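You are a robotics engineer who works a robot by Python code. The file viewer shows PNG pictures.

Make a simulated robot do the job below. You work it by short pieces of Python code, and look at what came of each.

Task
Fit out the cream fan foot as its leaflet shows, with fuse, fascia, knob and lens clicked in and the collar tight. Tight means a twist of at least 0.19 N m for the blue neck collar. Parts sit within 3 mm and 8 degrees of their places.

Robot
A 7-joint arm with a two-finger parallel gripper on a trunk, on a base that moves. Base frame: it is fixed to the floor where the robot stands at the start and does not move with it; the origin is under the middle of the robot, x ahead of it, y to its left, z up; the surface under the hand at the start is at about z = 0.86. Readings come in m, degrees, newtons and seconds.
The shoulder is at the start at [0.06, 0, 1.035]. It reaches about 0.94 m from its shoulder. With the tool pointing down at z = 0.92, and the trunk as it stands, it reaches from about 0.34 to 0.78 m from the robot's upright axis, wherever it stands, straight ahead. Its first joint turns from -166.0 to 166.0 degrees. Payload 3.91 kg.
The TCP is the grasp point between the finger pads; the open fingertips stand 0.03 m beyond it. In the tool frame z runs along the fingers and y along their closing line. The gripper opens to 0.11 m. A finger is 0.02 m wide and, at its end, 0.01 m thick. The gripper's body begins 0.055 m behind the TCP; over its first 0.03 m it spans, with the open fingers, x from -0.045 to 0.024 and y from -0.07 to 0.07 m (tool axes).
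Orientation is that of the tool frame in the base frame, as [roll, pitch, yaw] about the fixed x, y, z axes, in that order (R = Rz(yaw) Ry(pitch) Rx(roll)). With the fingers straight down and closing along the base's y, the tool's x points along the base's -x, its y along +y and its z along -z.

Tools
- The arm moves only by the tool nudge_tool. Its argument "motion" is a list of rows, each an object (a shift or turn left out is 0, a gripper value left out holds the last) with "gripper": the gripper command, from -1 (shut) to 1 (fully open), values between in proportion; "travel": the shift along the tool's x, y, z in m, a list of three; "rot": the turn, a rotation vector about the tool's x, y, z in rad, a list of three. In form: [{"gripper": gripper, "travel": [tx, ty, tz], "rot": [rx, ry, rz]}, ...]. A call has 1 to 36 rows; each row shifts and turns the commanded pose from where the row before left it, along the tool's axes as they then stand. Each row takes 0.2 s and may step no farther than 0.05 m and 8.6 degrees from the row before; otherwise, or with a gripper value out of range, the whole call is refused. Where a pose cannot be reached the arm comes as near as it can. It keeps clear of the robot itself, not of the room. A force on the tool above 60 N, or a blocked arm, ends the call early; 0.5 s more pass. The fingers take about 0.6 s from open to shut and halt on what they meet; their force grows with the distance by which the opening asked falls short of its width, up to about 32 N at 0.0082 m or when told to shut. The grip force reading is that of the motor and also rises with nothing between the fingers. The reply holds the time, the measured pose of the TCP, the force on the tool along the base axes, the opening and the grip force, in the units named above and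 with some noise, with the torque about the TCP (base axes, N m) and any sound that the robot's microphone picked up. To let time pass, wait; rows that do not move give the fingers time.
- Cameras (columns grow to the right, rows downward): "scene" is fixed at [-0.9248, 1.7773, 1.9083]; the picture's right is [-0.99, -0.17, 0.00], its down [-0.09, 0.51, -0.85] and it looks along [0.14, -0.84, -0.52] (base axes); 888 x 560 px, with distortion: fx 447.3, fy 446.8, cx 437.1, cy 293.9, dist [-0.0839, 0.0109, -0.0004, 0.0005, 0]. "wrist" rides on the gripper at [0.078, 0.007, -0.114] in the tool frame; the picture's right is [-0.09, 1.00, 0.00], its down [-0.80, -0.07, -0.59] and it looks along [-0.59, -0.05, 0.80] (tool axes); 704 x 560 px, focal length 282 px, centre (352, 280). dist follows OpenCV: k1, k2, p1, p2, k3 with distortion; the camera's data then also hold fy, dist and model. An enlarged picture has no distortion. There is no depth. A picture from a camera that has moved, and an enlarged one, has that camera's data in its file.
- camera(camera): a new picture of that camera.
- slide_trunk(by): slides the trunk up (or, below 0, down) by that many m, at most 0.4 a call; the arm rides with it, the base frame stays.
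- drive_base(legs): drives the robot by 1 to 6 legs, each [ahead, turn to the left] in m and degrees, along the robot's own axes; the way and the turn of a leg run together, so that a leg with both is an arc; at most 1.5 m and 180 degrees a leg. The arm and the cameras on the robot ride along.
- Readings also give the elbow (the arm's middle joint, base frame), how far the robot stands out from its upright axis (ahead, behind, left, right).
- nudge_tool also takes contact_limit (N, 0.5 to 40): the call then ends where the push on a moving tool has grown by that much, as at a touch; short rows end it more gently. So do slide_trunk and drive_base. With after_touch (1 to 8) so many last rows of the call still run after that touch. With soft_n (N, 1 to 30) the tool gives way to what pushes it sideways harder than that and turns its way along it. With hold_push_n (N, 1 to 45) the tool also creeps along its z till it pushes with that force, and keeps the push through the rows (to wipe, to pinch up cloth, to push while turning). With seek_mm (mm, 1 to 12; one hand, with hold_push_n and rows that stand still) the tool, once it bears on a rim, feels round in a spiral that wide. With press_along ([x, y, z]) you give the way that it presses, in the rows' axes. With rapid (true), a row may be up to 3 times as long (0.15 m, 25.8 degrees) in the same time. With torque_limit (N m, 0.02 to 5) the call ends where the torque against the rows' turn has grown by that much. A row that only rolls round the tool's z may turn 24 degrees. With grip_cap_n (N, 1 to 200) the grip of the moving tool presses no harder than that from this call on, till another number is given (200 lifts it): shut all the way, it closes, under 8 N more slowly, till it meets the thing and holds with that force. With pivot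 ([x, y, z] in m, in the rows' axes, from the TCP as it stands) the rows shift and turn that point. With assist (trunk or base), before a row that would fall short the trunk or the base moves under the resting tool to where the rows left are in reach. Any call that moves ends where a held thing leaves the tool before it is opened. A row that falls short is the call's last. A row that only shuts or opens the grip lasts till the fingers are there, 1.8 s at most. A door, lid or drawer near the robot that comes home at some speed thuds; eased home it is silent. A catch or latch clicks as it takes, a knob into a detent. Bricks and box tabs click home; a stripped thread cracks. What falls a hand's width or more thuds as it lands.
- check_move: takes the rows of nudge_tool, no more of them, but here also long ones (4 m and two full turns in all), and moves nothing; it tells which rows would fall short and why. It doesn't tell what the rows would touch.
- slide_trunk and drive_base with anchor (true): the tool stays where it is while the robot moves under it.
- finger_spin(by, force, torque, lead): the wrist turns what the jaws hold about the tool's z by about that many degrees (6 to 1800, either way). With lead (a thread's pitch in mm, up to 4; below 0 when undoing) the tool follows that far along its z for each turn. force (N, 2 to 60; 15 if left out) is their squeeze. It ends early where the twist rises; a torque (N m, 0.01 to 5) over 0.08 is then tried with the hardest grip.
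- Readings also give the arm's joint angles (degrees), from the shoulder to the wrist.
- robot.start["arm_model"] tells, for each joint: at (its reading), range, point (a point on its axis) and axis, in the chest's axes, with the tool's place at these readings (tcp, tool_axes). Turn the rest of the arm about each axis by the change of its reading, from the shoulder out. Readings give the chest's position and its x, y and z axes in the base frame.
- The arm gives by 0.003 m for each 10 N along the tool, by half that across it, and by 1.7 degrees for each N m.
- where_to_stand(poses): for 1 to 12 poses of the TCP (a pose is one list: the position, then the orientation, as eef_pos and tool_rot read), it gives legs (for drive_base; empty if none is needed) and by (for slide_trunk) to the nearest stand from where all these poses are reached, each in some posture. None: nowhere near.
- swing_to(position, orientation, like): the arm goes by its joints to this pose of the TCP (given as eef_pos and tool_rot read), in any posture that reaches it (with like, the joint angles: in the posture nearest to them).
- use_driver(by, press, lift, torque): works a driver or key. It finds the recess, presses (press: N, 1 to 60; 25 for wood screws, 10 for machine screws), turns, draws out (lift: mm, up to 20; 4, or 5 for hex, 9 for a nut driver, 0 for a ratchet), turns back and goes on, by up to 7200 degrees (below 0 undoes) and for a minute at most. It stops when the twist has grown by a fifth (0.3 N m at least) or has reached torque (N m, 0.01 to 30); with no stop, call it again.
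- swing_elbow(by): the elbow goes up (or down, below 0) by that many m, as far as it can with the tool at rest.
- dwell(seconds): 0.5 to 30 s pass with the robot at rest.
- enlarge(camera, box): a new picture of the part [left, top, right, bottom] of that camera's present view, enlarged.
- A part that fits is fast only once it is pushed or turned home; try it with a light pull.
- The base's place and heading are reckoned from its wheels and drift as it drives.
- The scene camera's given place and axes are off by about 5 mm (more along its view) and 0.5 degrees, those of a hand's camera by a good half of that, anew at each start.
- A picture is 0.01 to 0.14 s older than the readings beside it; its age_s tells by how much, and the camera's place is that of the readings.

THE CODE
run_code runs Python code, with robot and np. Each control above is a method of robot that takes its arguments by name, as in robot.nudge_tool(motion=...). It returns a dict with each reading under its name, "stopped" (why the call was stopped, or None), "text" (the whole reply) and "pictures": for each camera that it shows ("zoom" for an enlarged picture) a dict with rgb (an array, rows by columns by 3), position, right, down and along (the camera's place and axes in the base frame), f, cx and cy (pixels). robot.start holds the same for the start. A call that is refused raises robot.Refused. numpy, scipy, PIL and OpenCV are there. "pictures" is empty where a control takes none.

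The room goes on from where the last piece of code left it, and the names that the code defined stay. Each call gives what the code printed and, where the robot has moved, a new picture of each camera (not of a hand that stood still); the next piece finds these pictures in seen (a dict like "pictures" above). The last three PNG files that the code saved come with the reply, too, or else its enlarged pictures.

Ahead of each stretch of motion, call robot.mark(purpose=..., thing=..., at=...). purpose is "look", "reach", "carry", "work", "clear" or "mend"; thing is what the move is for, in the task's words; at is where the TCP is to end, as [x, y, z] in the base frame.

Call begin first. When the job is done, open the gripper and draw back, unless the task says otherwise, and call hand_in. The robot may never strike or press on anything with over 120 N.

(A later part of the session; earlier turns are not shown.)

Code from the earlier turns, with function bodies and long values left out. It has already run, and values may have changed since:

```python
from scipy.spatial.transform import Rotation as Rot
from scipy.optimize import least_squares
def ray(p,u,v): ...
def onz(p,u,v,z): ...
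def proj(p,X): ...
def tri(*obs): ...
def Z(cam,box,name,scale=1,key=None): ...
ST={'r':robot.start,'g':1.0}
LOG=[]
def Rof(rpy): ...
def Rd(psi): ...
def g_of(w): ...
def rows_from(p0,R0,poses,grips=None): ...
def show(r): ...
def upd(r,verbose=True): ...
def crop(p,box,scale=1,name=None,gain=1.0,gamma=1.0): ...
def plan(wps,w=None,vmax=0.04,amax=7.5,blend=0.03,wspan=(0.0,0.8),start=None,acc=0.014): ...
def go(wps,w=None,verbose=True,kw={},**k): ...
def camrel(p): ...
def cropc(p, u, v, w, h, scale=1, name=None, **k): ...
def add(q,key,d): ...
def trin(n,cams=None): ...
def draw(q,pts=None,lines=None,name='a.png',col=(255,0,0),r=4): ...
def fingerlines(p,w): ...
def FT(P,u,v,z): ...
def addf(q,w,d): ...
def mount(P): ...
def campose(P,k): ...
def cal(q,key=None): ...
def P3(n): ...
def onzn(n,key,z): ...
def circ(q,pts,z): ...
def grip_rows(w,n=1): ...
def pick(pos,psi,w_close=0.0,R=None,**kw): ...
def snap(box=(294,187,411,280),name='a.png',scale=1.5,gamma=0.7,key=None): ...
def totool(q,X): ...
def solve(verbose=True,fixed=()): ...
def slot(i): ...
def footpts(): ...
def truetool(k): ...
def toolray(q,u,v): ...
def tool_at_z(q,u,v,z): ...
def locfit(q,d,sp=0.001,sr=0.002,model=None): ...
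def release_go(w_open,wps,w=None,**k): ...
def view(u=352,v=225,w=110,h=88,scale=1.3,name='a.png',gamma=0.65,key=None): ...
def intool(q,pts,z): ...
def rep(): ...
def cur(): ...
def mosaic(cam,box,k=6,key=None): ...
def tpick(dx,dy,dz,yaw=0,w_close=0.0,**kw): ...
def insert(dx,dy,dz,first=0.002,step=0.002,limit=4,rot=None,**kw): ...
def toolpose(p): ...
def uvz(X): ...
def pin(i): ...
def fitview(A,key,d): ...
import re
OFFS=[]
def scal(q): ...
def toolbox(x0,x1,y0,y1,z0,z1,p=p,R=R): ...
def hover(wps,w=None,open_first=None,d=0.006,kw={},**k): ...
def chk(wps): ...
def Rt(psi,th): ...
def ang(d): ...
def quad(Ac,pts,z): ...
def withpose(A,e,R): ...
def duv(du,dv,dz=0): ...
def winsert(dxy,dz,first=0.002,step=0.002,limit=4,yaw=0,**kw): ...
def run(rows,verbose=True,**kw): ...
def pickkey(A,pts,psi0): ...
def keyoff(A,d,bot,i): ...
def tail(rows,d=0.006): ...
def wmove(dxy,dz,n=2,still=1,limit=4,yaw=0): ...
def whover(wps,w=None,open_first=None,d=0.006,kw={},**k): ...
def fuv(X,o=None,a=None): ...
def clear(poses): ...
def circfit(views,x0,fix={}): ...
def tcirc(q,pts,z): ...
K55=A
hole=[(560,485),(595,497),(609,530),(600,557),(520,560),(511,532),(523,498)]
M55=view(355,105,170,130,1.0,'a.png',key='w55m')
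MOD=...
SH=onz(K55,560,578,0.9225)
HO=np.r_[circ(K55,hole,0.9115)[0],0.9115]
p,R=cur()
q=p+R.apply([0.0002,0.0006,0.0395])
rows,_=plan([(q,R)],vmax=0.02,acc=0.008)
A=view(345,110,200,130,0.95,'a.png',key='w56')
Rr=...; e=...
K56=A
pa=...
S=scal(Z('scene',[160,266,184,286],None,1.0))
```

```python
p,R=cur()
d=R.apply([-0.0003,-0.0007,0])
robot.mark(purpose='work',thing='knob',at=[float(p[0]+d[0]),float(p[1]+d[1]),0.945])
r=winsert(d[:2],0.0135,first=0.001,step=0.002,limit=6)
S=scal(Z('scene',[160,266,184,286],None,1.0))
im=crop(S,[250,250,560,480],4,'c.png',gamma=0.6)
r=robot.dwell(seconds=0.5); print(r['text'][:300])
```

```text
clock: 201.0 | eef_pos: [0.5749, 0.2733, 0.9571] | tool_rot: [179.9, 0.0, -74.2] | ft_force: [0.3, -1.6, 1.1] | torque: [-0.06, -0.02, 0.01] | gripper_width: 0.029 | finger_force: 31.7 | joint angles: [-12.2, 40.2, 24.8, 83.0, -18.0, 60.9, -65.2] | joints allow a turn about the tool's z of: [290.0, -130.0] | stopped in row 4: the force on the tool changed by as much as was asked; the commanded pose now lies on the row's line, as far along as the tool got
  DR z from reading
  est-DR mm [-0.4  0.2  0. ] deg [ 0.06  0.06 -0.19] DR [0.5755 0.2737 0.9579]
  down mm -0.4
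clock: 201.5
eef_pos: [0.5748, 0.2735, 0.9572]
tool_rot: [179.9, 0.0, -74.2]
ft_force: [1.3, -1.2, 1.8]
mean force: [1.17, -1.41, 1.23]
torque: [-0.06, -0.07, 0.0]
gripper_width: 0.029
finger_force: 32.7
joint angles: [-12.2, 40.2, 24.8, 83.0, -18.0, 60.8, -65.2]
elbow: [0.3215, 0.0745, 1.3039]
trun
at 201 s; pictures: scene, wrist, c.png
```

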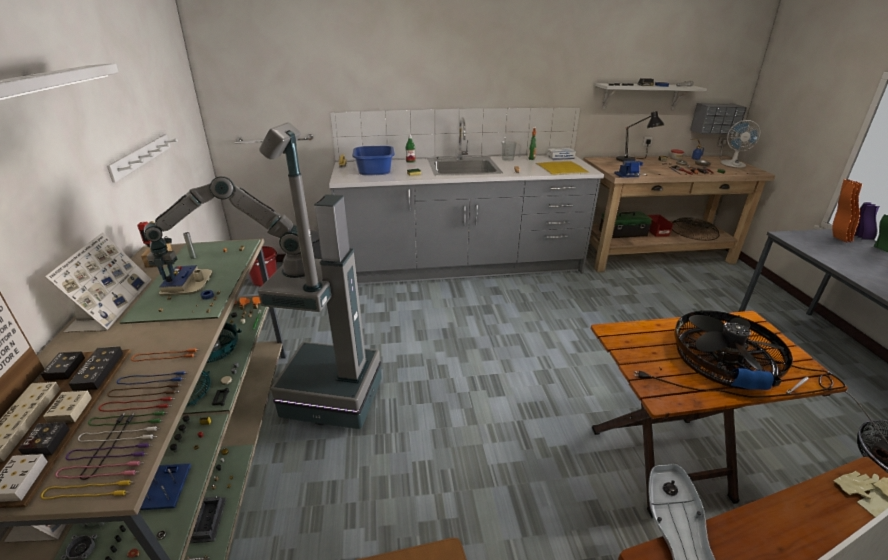

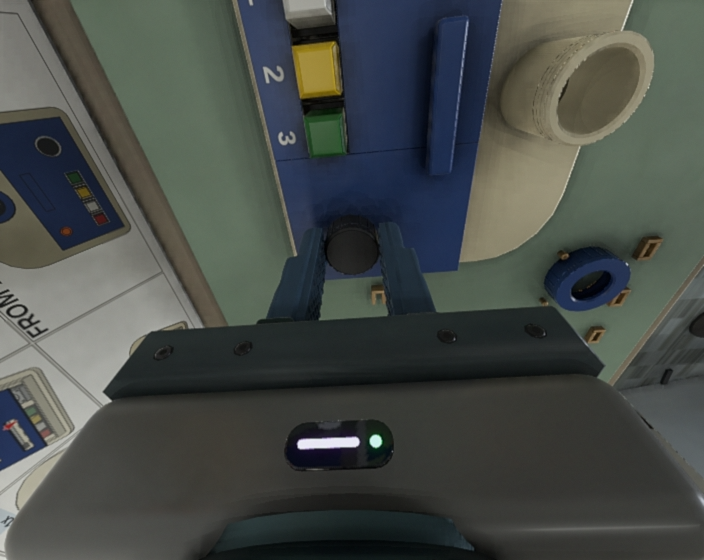

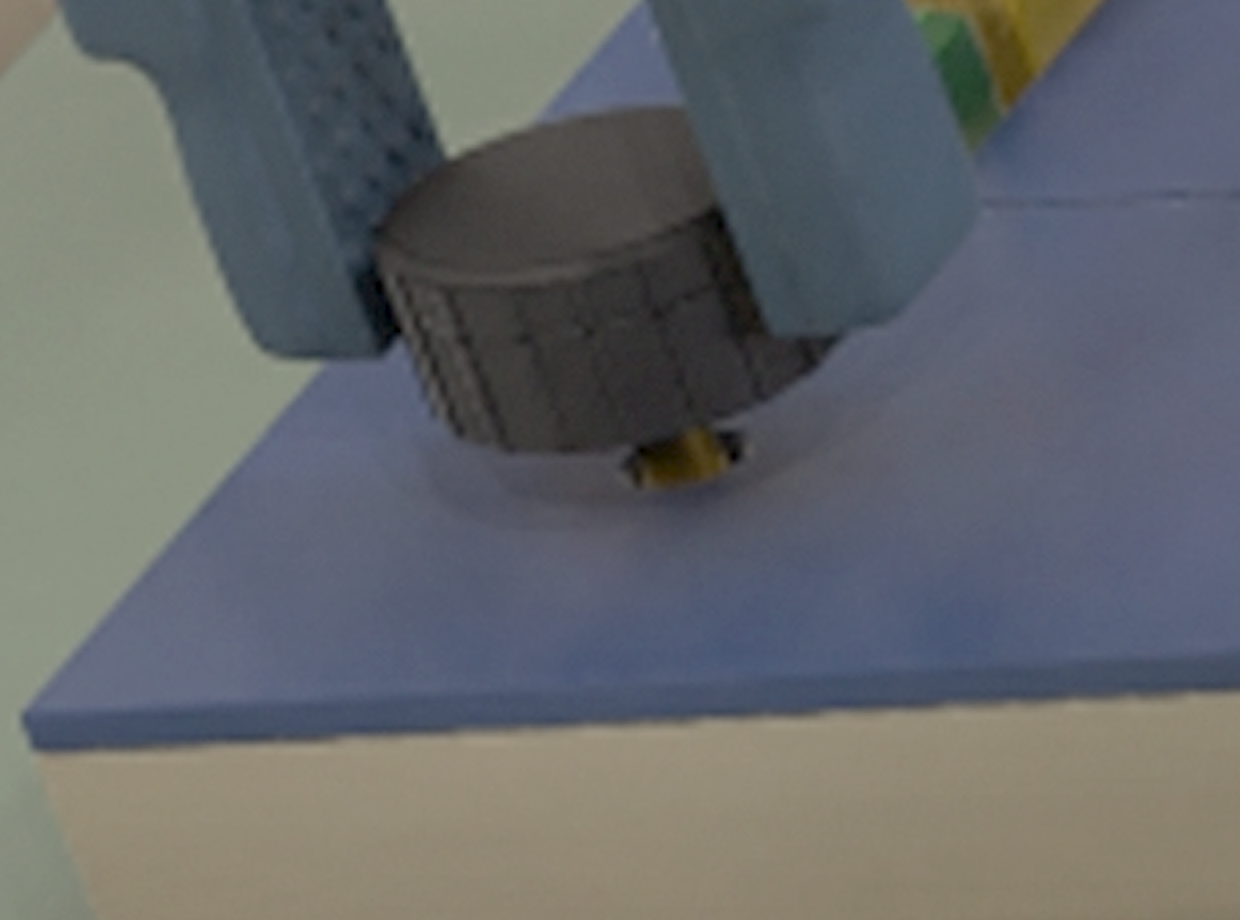

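```python
K57=view(345,110,200,130,0.95,'a.png',key='w57')
K57k=view(352,243,80,75,2.0,'b.png',key='w57k')
```

```text
at 201 s; pictures: a.png, b.png
```

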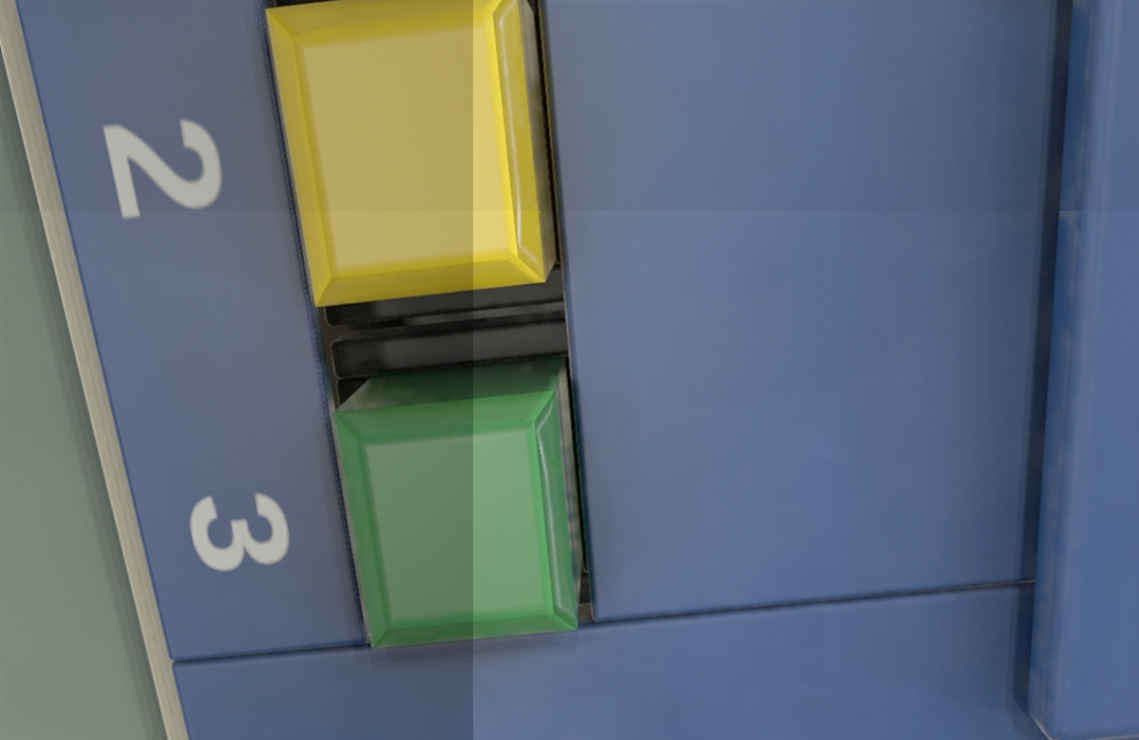

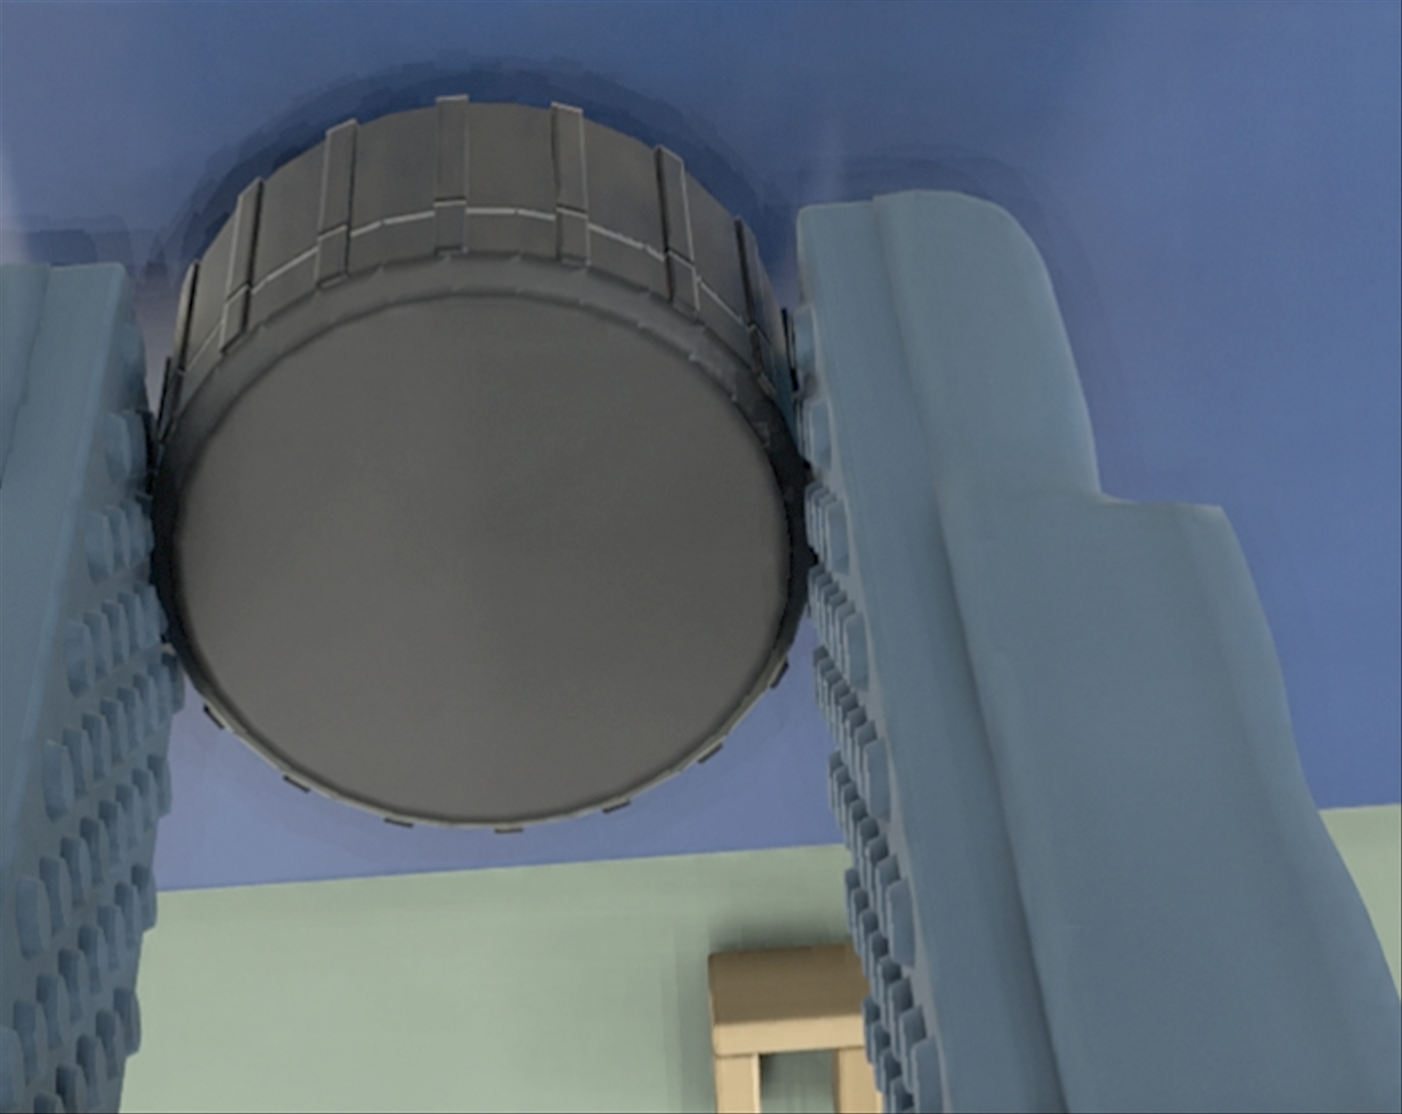

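```python
pb={'seamL':(174,661),'winR':(597,622),'g1':(335,411),'g2':(374,647),'g3':(578,628),'g4':(556,391),'y1':(266,9),'y2':(316,305),'y3':(545,282)}
for z55 in (0.082,0.083,0.0845,0.086):
  for hs in (0.011,0.013):
    X={n:tool_at_z(M55,*a,z55+h/1000) for n,(a,b,h) in pa.items()}
    def f(x):
        out=[]
        for n,b in pb.items():
            Y=Rot.from_rotvec([0,0,x[3]]).apply(X[n]-x[:3]); out+=list((tool_at_z(K57,*b,Y[2])-Y)[:2]*1000)
        return out
    s=least_squares(f,[0,0,0.0395,0],x_scale=.001)
    sh=tool_at_z(K55,560,578,z55-hs); ho=np.r_[tcirc(K55,hole,z55)[0]/1000,z55]
    print(z55,hs,np.round(s.x*1000,2),'shaft now',np.round((sh-s.x[:3])*1000,2),'hole',np.round((ho-s.x[:3])*1000,2))
# scene overlay
S=scal(Z('scene',[160,266,184,286],None,1.0)); C=crop(S,[250,250,560,480],4,None,gamma=0.6)
h0=onz(C,686,460,0.9115); print('hole',uvz(h0))
kb=[(455,432),(500,448),(560,451),(640,443),(720,418),(790,383),(830,345)]
for z in (0.923,0.9245,0.926,0.9275): 
    c,r_,res=circ(C,kb,z); print(z,uvz(np.r_[c,z]),r_)
```

```text
0.082 0.011 [-0.24  0.69 38.58 -1.75] shaft now [ 1.7   0.01 32.42] hole [ 1.92  0.02 43.42]
0.082 0.013 [-0.24  0.69 38.58 -1.75] shaft now [ 2.53  0.08 30.42] hole [ 1.92  0.02 43.42]
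0.083 0.011 [-0.24  0.7  38.78 -1.75] shaft now [ 1.29 -0.02 33.22] hole [ 1.53 -0.02 44.22]
0.083 0.013 [-0.24  0.7  38.78 -1.75] shaft now [ 2.12  0.04 31.22] hole [ 1.53 -0.02 44.22]
0.0845 0.011 [-0.25  0.71 39.08 -1.77] shaft now [ 0.67 -0.08 34.42] hole [ 0.95 -0.07 45.42]
0.0845 0.013 [-0.25  0.71 39.08 -1.77] shaft now [ 1.5  -0.01 32.42] hole [ 0.95 -0.07 45.42]
0.086 0.011 [-0.25  0.71 39.39 -1.78] shaft now [ 0.05 -0.13 35.61] hole [ 0.37 -0.12 46.61]
0.086 0.013 [-0.25  0.71 39.39 -1.78] shaft now [ 0.88 -0.07 33.61] hole [ 0.37 -0.12 46.61]
hole [129.   -7.  911.5]
0.923 [133.6  -8.6 923. ] 0.01435940379612555
0.9245 [136.4 -10.2 924.5] 0.01433749972795752
0.926 [139.3 -11.8 926. ] 0.014315595659821961
0.9275 [142.1 -13.3 927.5] 0.014293691591668533
at 201 s; pictures: 723_zoom.png
```

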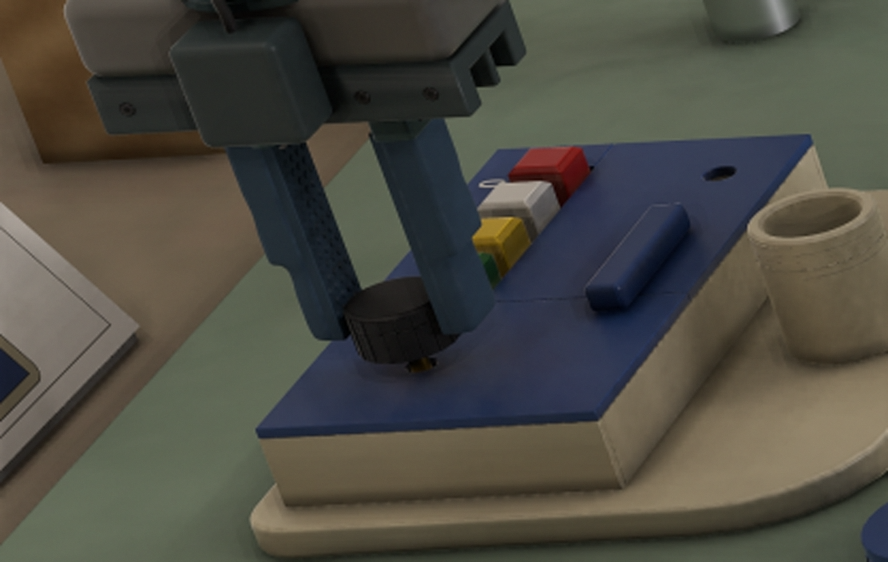

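```python
p,R=cur()
d=R.apply([0.0017,-0.0001,0])
robot.mark(purpose='work',thing='knob',at=[float(p[0]+d[0]),float(p[1]+d[1]),0.947])
r=winsert(d[:2],0.012,first=0.0,step=0.002,limit=6)
S=scal(Z('scene',[160,266,184,286],None,1.0))
im=crop(S,[250,250,560,480],4,'c.png',gamma=0.6)
```

```text
clock: 203.6 | eef_pos: [0.5746, 0.2731, 0.9478] | tool_rot: [179.9, 0.2, -74.2] | ft_force: [0.3, 1.2, 1.0] | torque: [0.03, -0.03, -0.01] | gripper_width: 0.029 | finger_force: 32.0 | joint angles: [-12.0, 40.9, 24.6, 83.5, -18.2, 59.7, -65.3] | joints allow a turn about the tool's z of: [290.0, -130.0] | heard: snap | stopped in row 7: the force on the tool changed by as much as was asked; the commanded pose now lies on the row's line, as far along as the tool got
  DR z from reading
  est-DR mm [-1.4  1.4  0. ] deg [ 0.24  0.14 -0.09] DR [0.576  0.2721 0.9483]
  down mm 9.7
at 204 s; pictures: scene, wrist, c.png
```

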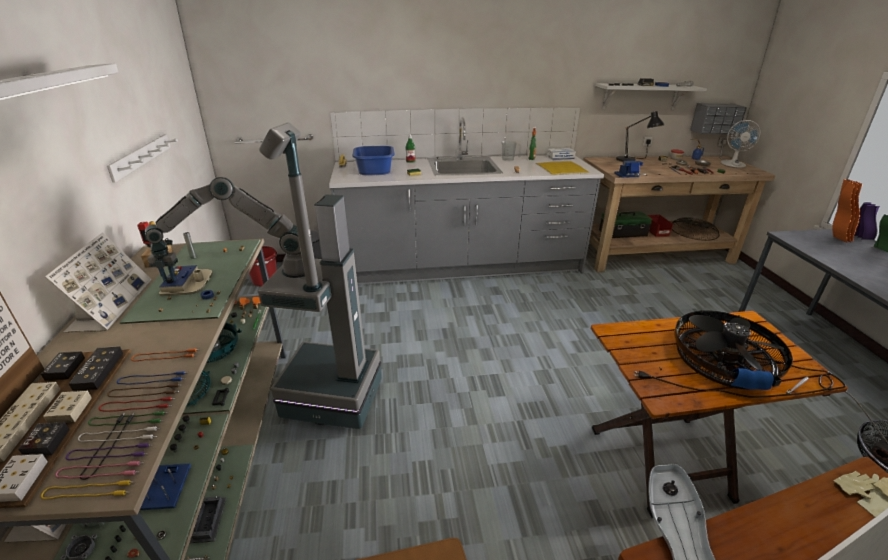

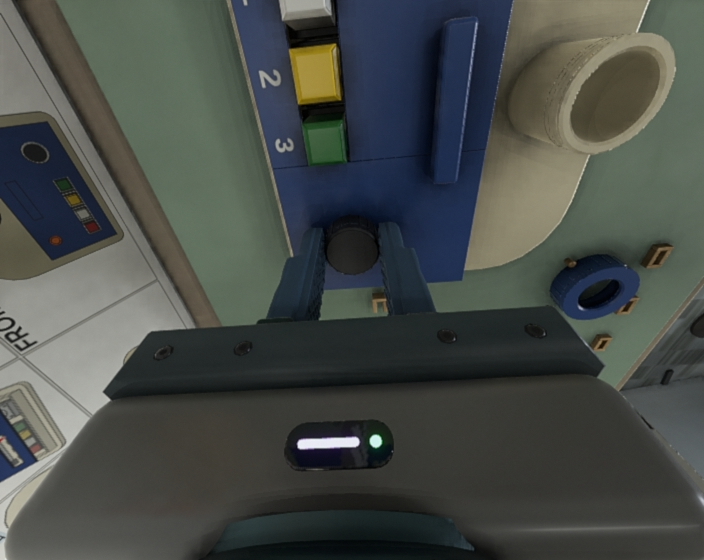

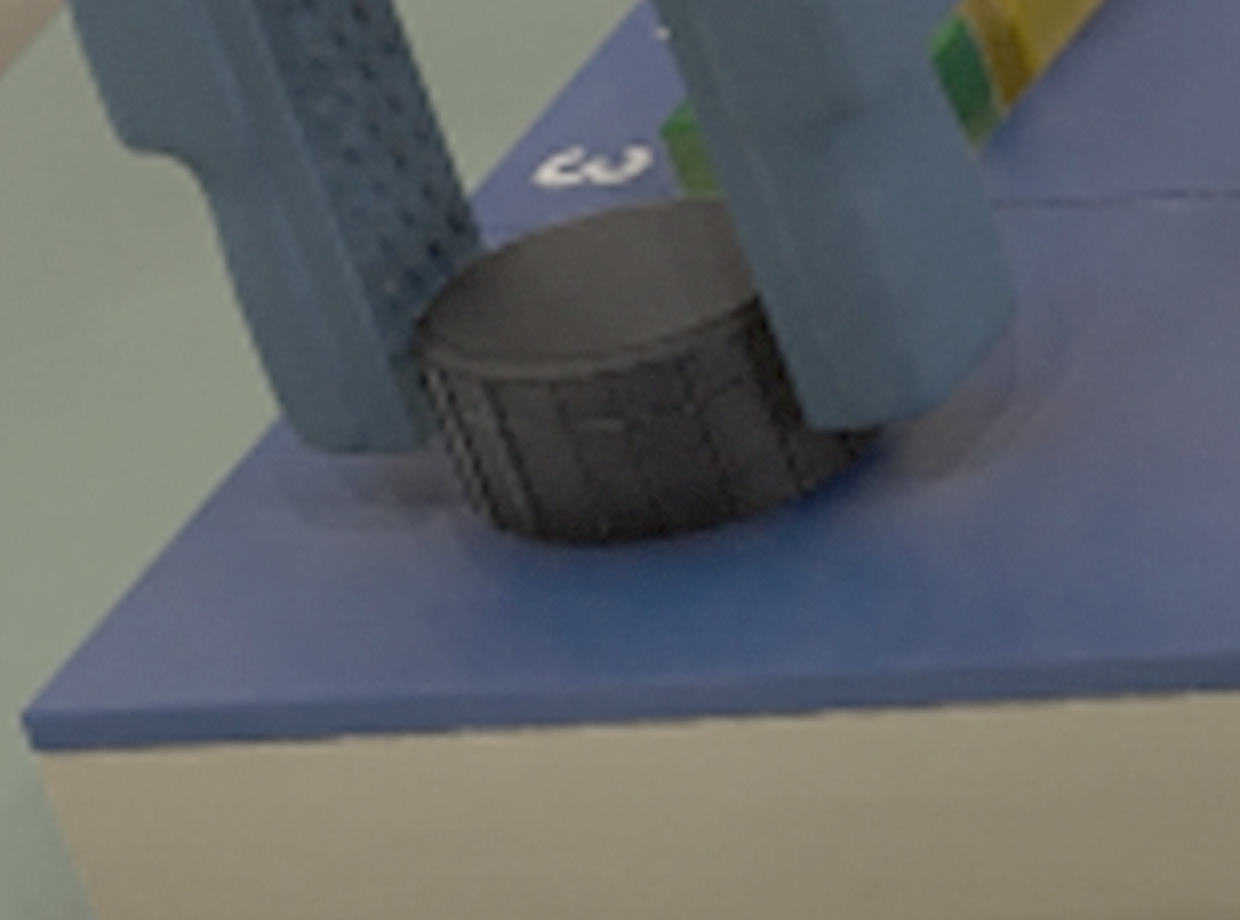

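```python
p,R=cur()
robot.mark(purpose='work',thing='knob',at=[float(p[0]),float(p[1]),float(p[2]+0.0015)])
r=run([{'travel':[0,0,-0.0016]},{},{},{},{}])
S=scal(Z('scene',[160,266,184,286],None,1.0))
im=crop(S,[250,250,560,480],4,'c.png',gamma=0.6)
SO58=view(590,95,170,130,1.0,'a.png',key='w58s')
C58=view(595,288,110,85,1.5,'b.png',key='w58c')
```

```text
clock: 204.6 | eef_pos: [0.5766, 0.2718, 0.9482] | tool_rot: [179.8, 0.1, -74.2] | ft_force: [0.5, 0.5, -0.1] | mean force: [0.02, 0.52, -0.75] | torque: [0.01, 0.0, -0.02] | gripper_width: 0.029 | finger_force: 32.1 | joint angles: [-12.0, 40.8, 24.6, 83.5, -18.2, 59.8, -65.4] | joints allow a turn about the tool's z of: [290.0, -130.0]
  est-DR mm [ 0.2  0.4 -0.7] deg [ 0.1   0.25 -0.09] DR [0.576  0.2721 0.9499]
at 205 s; pictures: scene, wrist, c.png, a.png, b.png
```

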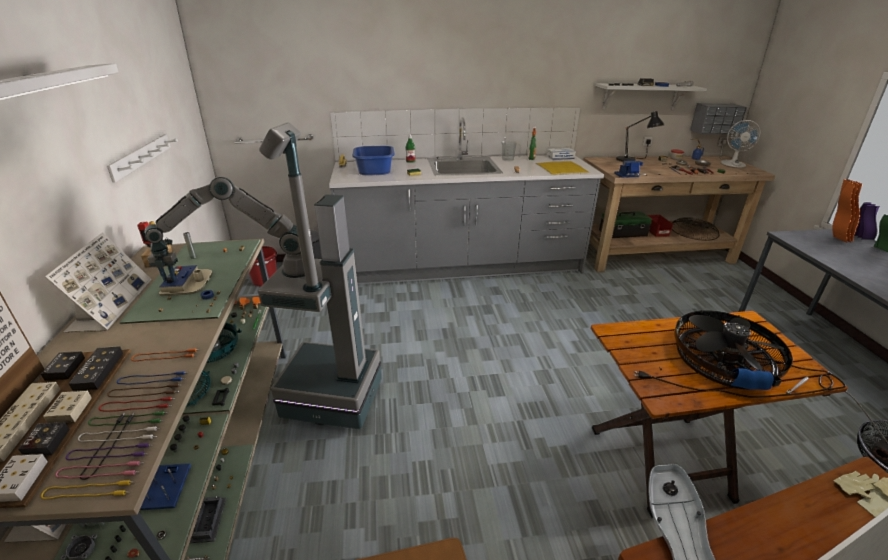

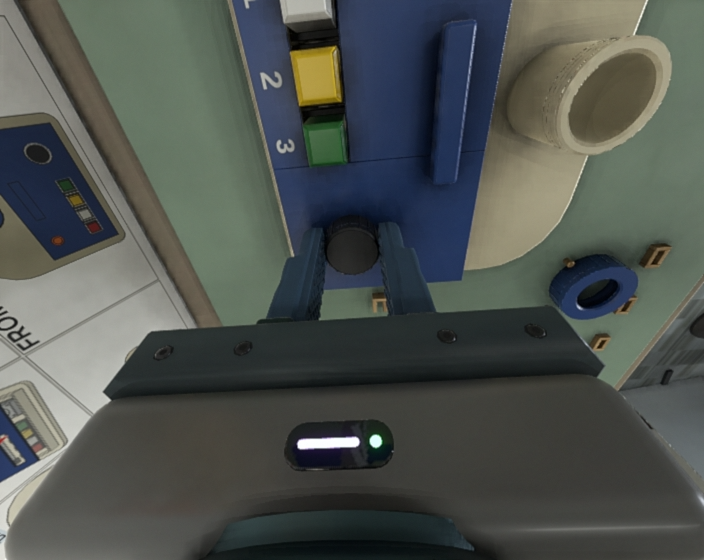

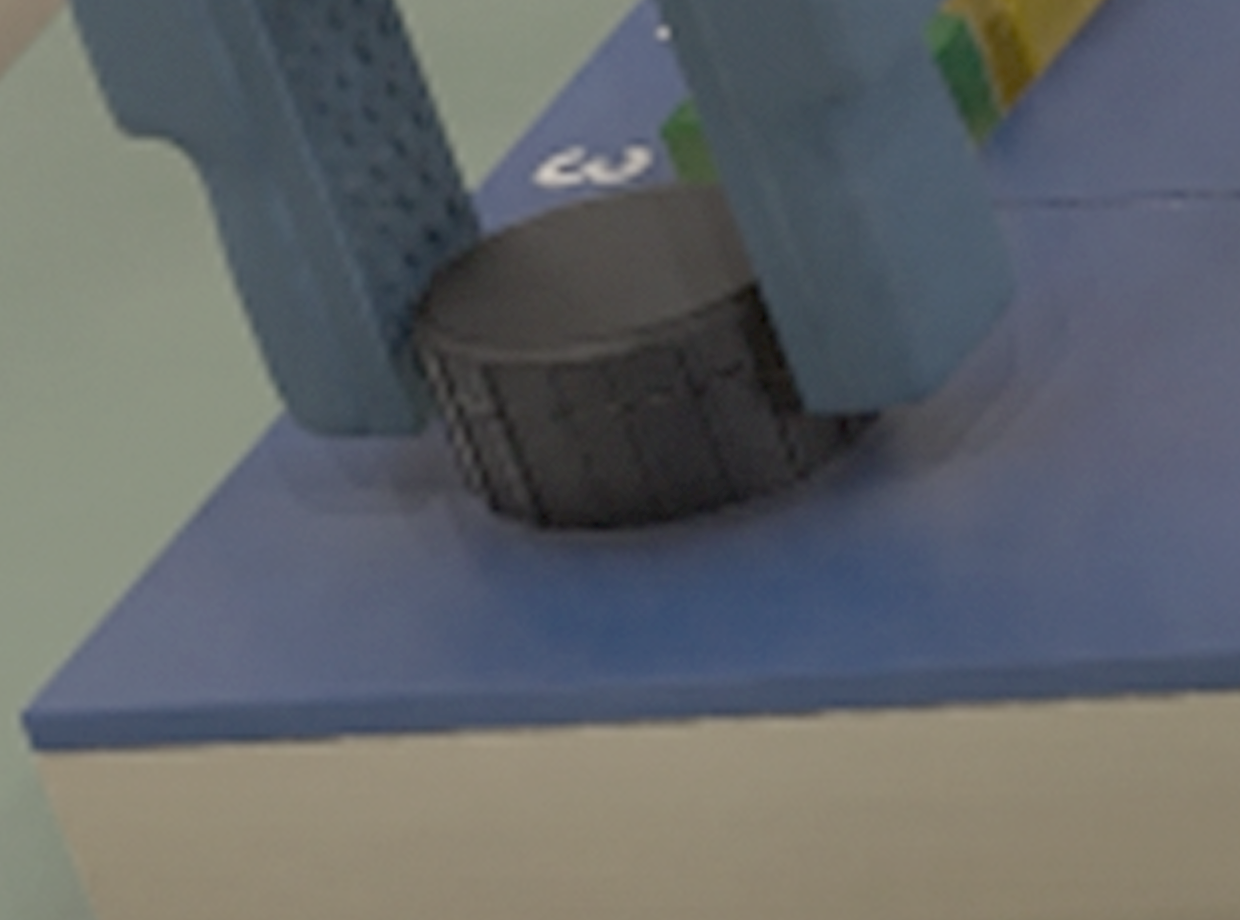

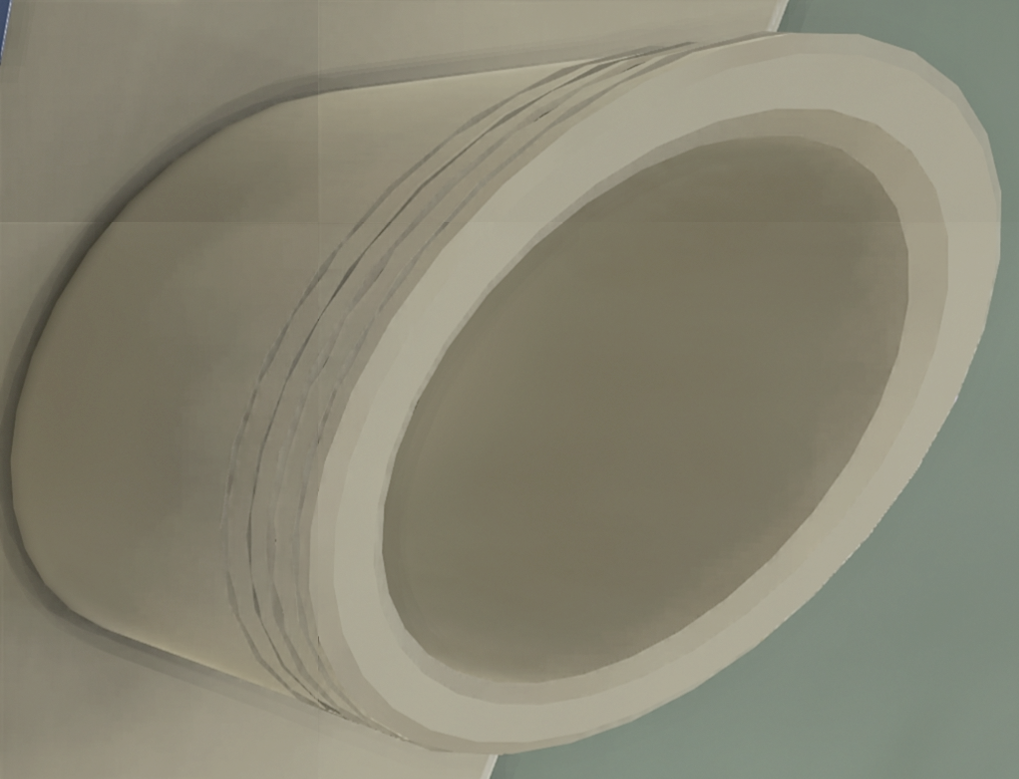

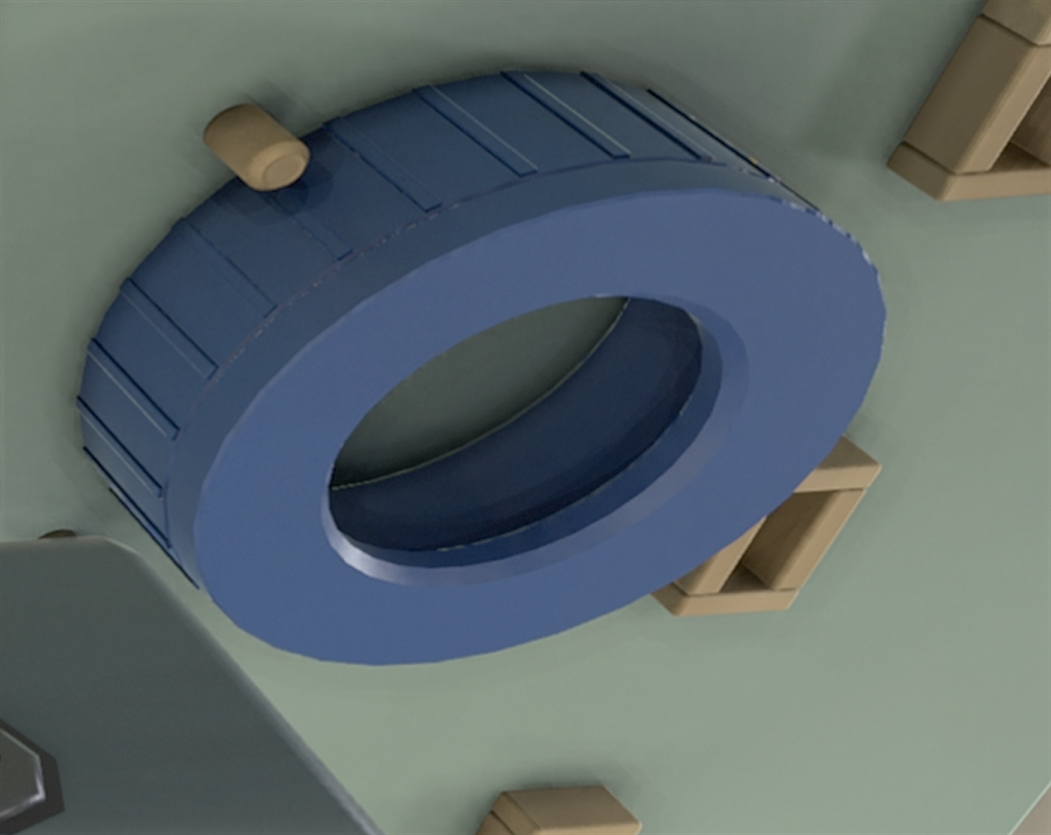

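```python
r=robot.dwell(seconds=3); print(r['text'][:260])
print([k for k in ST.keys()], len(OFFS))
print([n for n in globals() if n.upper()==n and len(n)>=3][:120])
```

```text
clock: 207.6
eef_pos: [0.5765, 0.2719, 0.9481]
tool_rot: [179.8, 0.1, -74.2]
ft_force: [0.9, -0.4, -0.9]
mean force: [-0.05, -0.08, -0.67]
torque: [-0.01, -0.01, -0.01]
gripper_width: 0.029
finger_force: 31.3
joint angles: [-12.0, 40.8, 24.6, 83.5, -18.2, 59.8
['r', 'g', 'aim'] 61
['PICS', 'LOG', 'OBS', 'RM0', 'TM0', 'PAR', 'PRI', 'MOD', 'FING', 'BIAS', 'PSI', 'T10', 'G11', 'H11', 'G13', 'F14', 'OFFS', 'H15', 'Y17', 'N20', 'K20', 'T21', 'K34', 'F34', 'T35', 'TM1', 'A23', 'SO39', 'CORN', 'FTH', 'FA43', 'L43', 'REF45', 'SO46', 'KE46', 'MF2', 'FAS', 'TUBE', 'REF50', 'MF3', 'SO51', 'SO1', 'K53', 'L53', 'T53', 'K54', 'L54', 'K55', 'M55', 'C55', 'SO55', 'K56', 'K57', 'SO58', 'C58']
at 208 s; pictures: scene, wrist
```

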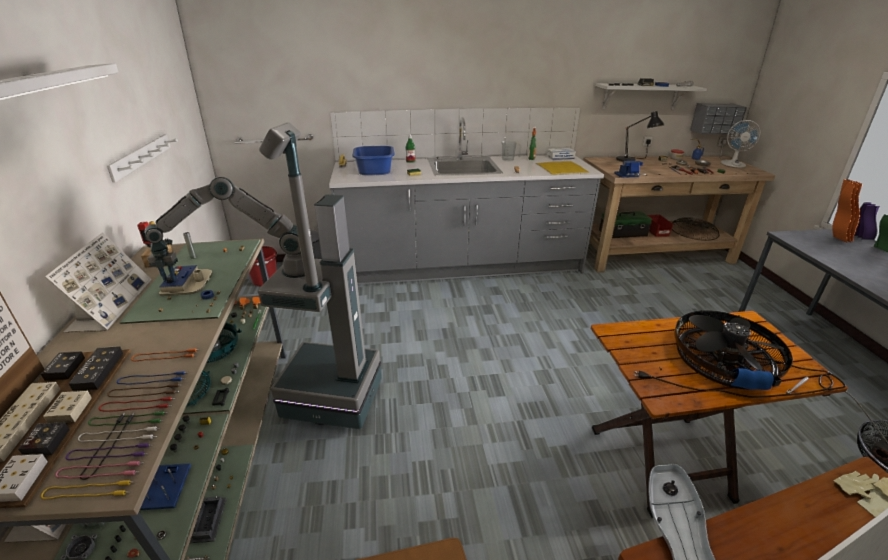

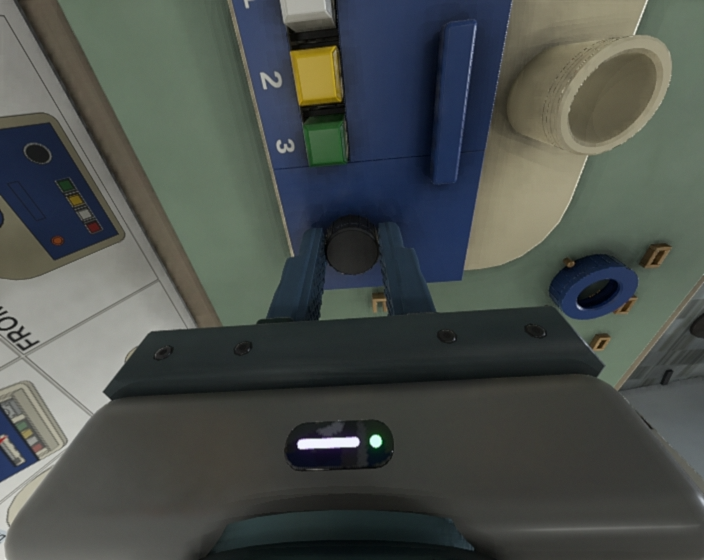

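```python
print(len(LOG), type(LOG[-1]))
for i,l in enumerate(LOG[-32:]):
    t=l if isinstance(l,str) else l.get('text',str(l))
    g=lambda k:(re.search(k+r': ([^\n|]*)',t) or [0,''])[1]
    print(g('clock'),g('eef_pos'),'F',g('ft_force'),'M',g('mean force'),'w',g('gripper_width'),g('heard'))
```

```text
86 <class 'dict'>
130.5 [0.6114, 0.1777, 0.9373] F [-0.8, -0.4, -0.2] M  w 0.0169 
134.8 [0.5078, -0.181, 0.9452] F [-0.1, -0.5, -1.2] M  w 0.0301 
136.5 [0.5083, -0.1818, 0.9208] F [-0.3, -0.3, 0.3] M [0.02, -0.05, -0.12] w 0.0168 
140.2 [0.619, 0.1508, 0.9524] F [-0.1, 0.6, -0.4] M  w 0.0168 
141.7 [0.6168, 0.149, 0.945] F [-0.5, 0.2, -0.4] M  w 0.0168 
143.4 [0.6192, 0.1505, 0.9384] F [1.4, -0.2, 1.4] M  w 0.0168 
146.4 [0.72, 0.0758, 0.9385] F [-0.3, 0.7, -0.3] M  w 0.0556 
148.0 [0.7208, 0.0731, 0.9149] F [0.1, -0.1, -0.2] M [-0.23, -0.37, -0.12] w 0.0411 
151.4 [0.5733, 0.2729, 0.9382] F [0.6, -0.1, -0.1] M  w 0.0411 
152.2 [0.5748, 0.2715, 0.9332] F [-0.8, -0.1, -0.4] M  w 0.0411 
154.4 [0.5765, 0.272, 0.9274] F [0.3, 0.2, 0.9] M  w 0.0411 
155.5 [0.5765, 0.2721, 0.9273] F [0.4, -1.0, 6.6] M [0.0, 0.04, 6.61] w 0.0411 
160.8 [0.4756, -0.1679, 0.9189] F [1.2, -0.2, -0.7] M  w 0.0138 
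163.1 [0.4758, -0.1681, 0.9075] F [0.0, 0.2, -0.4] M  w 0.0099 
164.0 [0.4754, -0.1677, 0.9094] F [0.1, 0.8, -0.3] M [0.18, 0.13, -0.14] w 0.0048 
164.9 [0.4749, -0.1672, 0.9164] F [1.0, -0.1, 0.0] M  w 0.0049 
169.2 [0.5289, 0.2639, 0.9315] F [-0.5, -0.5, 0.2] M  w 0.0049 
170.0 [0.5281, 0.2654, 0.9261] F [0.5, -0.3, 0.3] M  w 0.0049 
172.3 [0.53, 0.2668, 0.922] F [-2.6, -1.6, 6.4] M [-2.76, -1.22, 6.03] w 0.0049 snap
173.6 [0.53, 0.2668, 0.922] F [-0.3, 0.7, -3.2] M [-0.54, -0.08, -2.63] w 0.0049 
178.7 [0.7137, -0.13, 0.9321] F [-1.2, 1.0, -0.3] M  w 0.0258 
180.3 [0.7146, -0.1315, 0.9104] F [-1.3, -0.9, 0.5] M [-0.4, -0.12, 0.18] w 0.0115 
186.0 [0.5464, 0.2038, 0.9638] F [-0.1, 0.0, -0.7] M  w 0.0115 
188.1 [0.545, 0.2039, 0.9426] F [1.0, 3.0, -9.4] M  w 0.0115 snap
189.2 [0.545, 0.2042, 0.9422] F [-2.9, 1.8, -1.7] M [-1.1, 1.82, -3.3] w 0.0115 
192.8 [0.5343, -0.0693, 0.9274] F [0.7, 0.4, 0.3] M  w 0.0463 
194.6 [0.5354, -0.0702, 0.9039] F [-0.6, 0.7, -0.3] M [0.06, -0.17, -0.05] w 0.029 
198.3 [0.5762, 0.2735, 0.9964] F [-0.5, 0.1, -0.7] M  w 0.029 
199.6 [0.5732, 0.272, 0.9569] F [1.5, 0.2, 1.3] M  w 0.029 
201.0 [0.5749, 0.2733, 0.9571] F [0.3, -1.6, 1.1] M  w 0.029 
203.6 [0.5746, 0.2731, 0.9478] F [0.3, 1.2, 1.0] M  w 0.029 snap
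204.6 [0.5766, 0.2718, 0.9482] F [0.5, 0.5, -0.1] M [0.02, 0.52, -0.75] w 0.029
at 208 s; pictures: none, as the robot has not moved
```

```python
p,R=cur()
robot.mark(purpose='work',thing='knob',at=[float(p[0]),float(p[1]),0.948])
r=run([{'travel':[0,0,0.002]},{'travel':[0,0,0.0015]},{'travel':[0,0,0.001]},{},{},{},{}])
S=scal(Z('scene',[160,266,184,286],None,1.0))
im=crop(S,[250,250,560,480],4,'c.png',gamma=0.6)
```

```text
clock: 209.1 | eef_pos: [0.5761, 0.2723, 0.9476] | tool_rot: [179.9, 0.2, -74.2] | ft_force: [-0.5, -1.5, 4.2] | mean force: [-0.46, -0.75, 4.55] | torque: [0.01, 0.02, 0.01] | gripper_width: 0.029 | finger_force: 31.8 | joint angles: [-12.0, 40.9, 24.6, 83.5, -18.2, 59.6, -65.3] | joints allow a turn about the tool's z of: [290.0, -130.0]
  est-DR mm [0.1 1.2 2.6] deg [ 0.17  0.1  -0.2 ] DR [0.576  0.2721 0.9454]
at 209 s; pictures: scene, wrist, c.png
```

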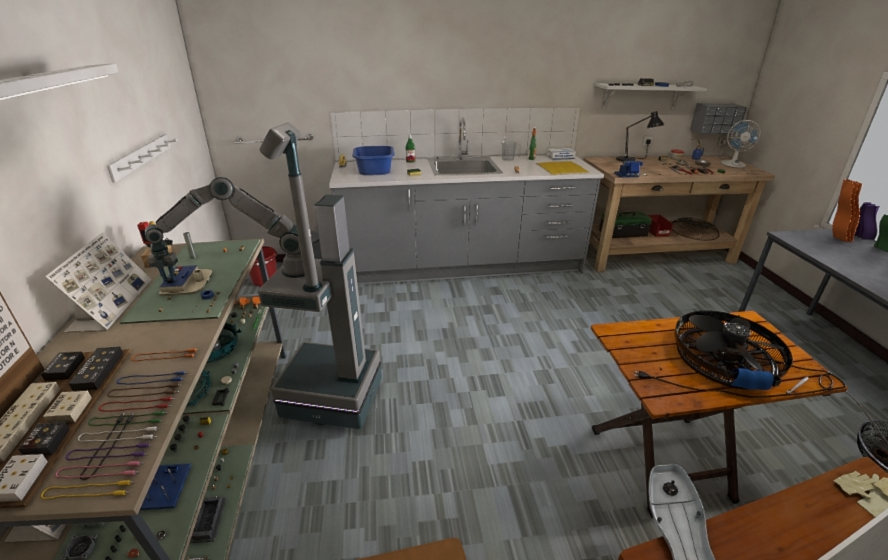

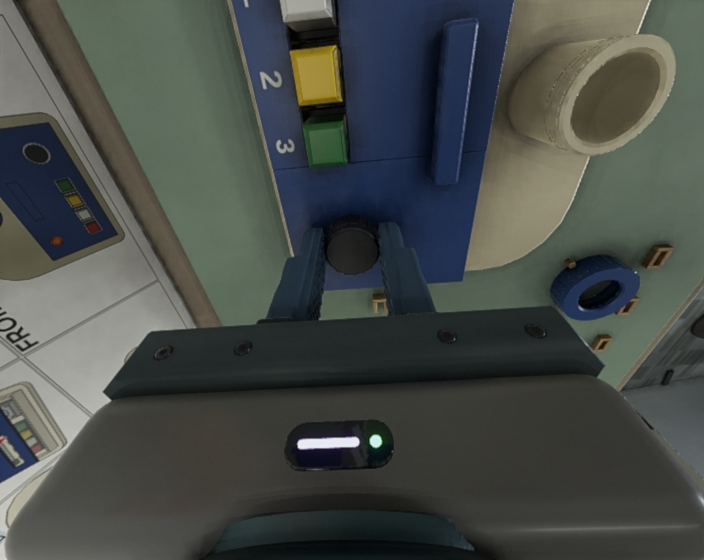

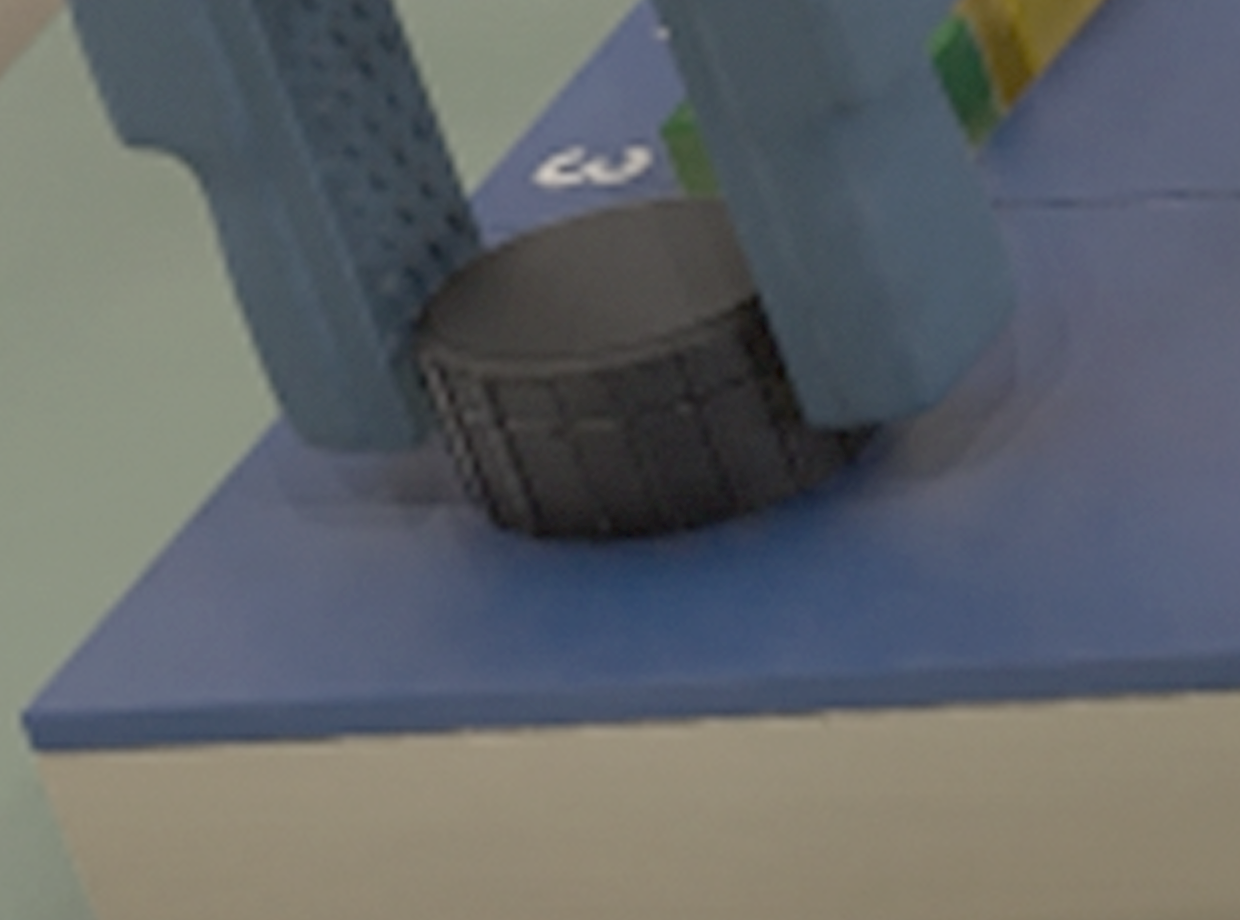

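```python
p,R=cur()
robot.mark(purpose='work',thing='knob',at=[float(p[0]),float(p[1]),0.952])
r=run([{'travel':[0,0,0.0015]},{},{'travel':[0,0,-0.004]},{'travel':[0,0,-0.003]},{'travel':[0,0,-0.0013]},{},{},{},{}])
S=scal(Z('scene',[160,266,184,286],None,1.0))
im=crop(S,[250,250,560,480],4,'c.png',gamma=0.6)
```

```text
clock: 211.0 | eef_pos: [0.5752, 0.2726, 0.9516] | tool_rot: [179.8, 0.1, -74.2] | ft_force: [-0.4, 0.6, -0.2] | mean force: [-0.43, 0.05, -0.3] | torque: [0.02, 0.03, -0.02] | gripper_width: 0.029 | finger_force: 31.5 | joint angles: [-12.0, 40.7, 24.7, 83.2, -18.1, 60.2, -65.4] | joints allow a turn about the tool's z of: [290.0, -130.0]
  est-DR mm [-0.7  1.4 -0.5] deg [ 0.11  0.13 -0.11] DR [0.576  0.2721 0.9522]
at 211 s; pictures: scene, wrist, c.png
```

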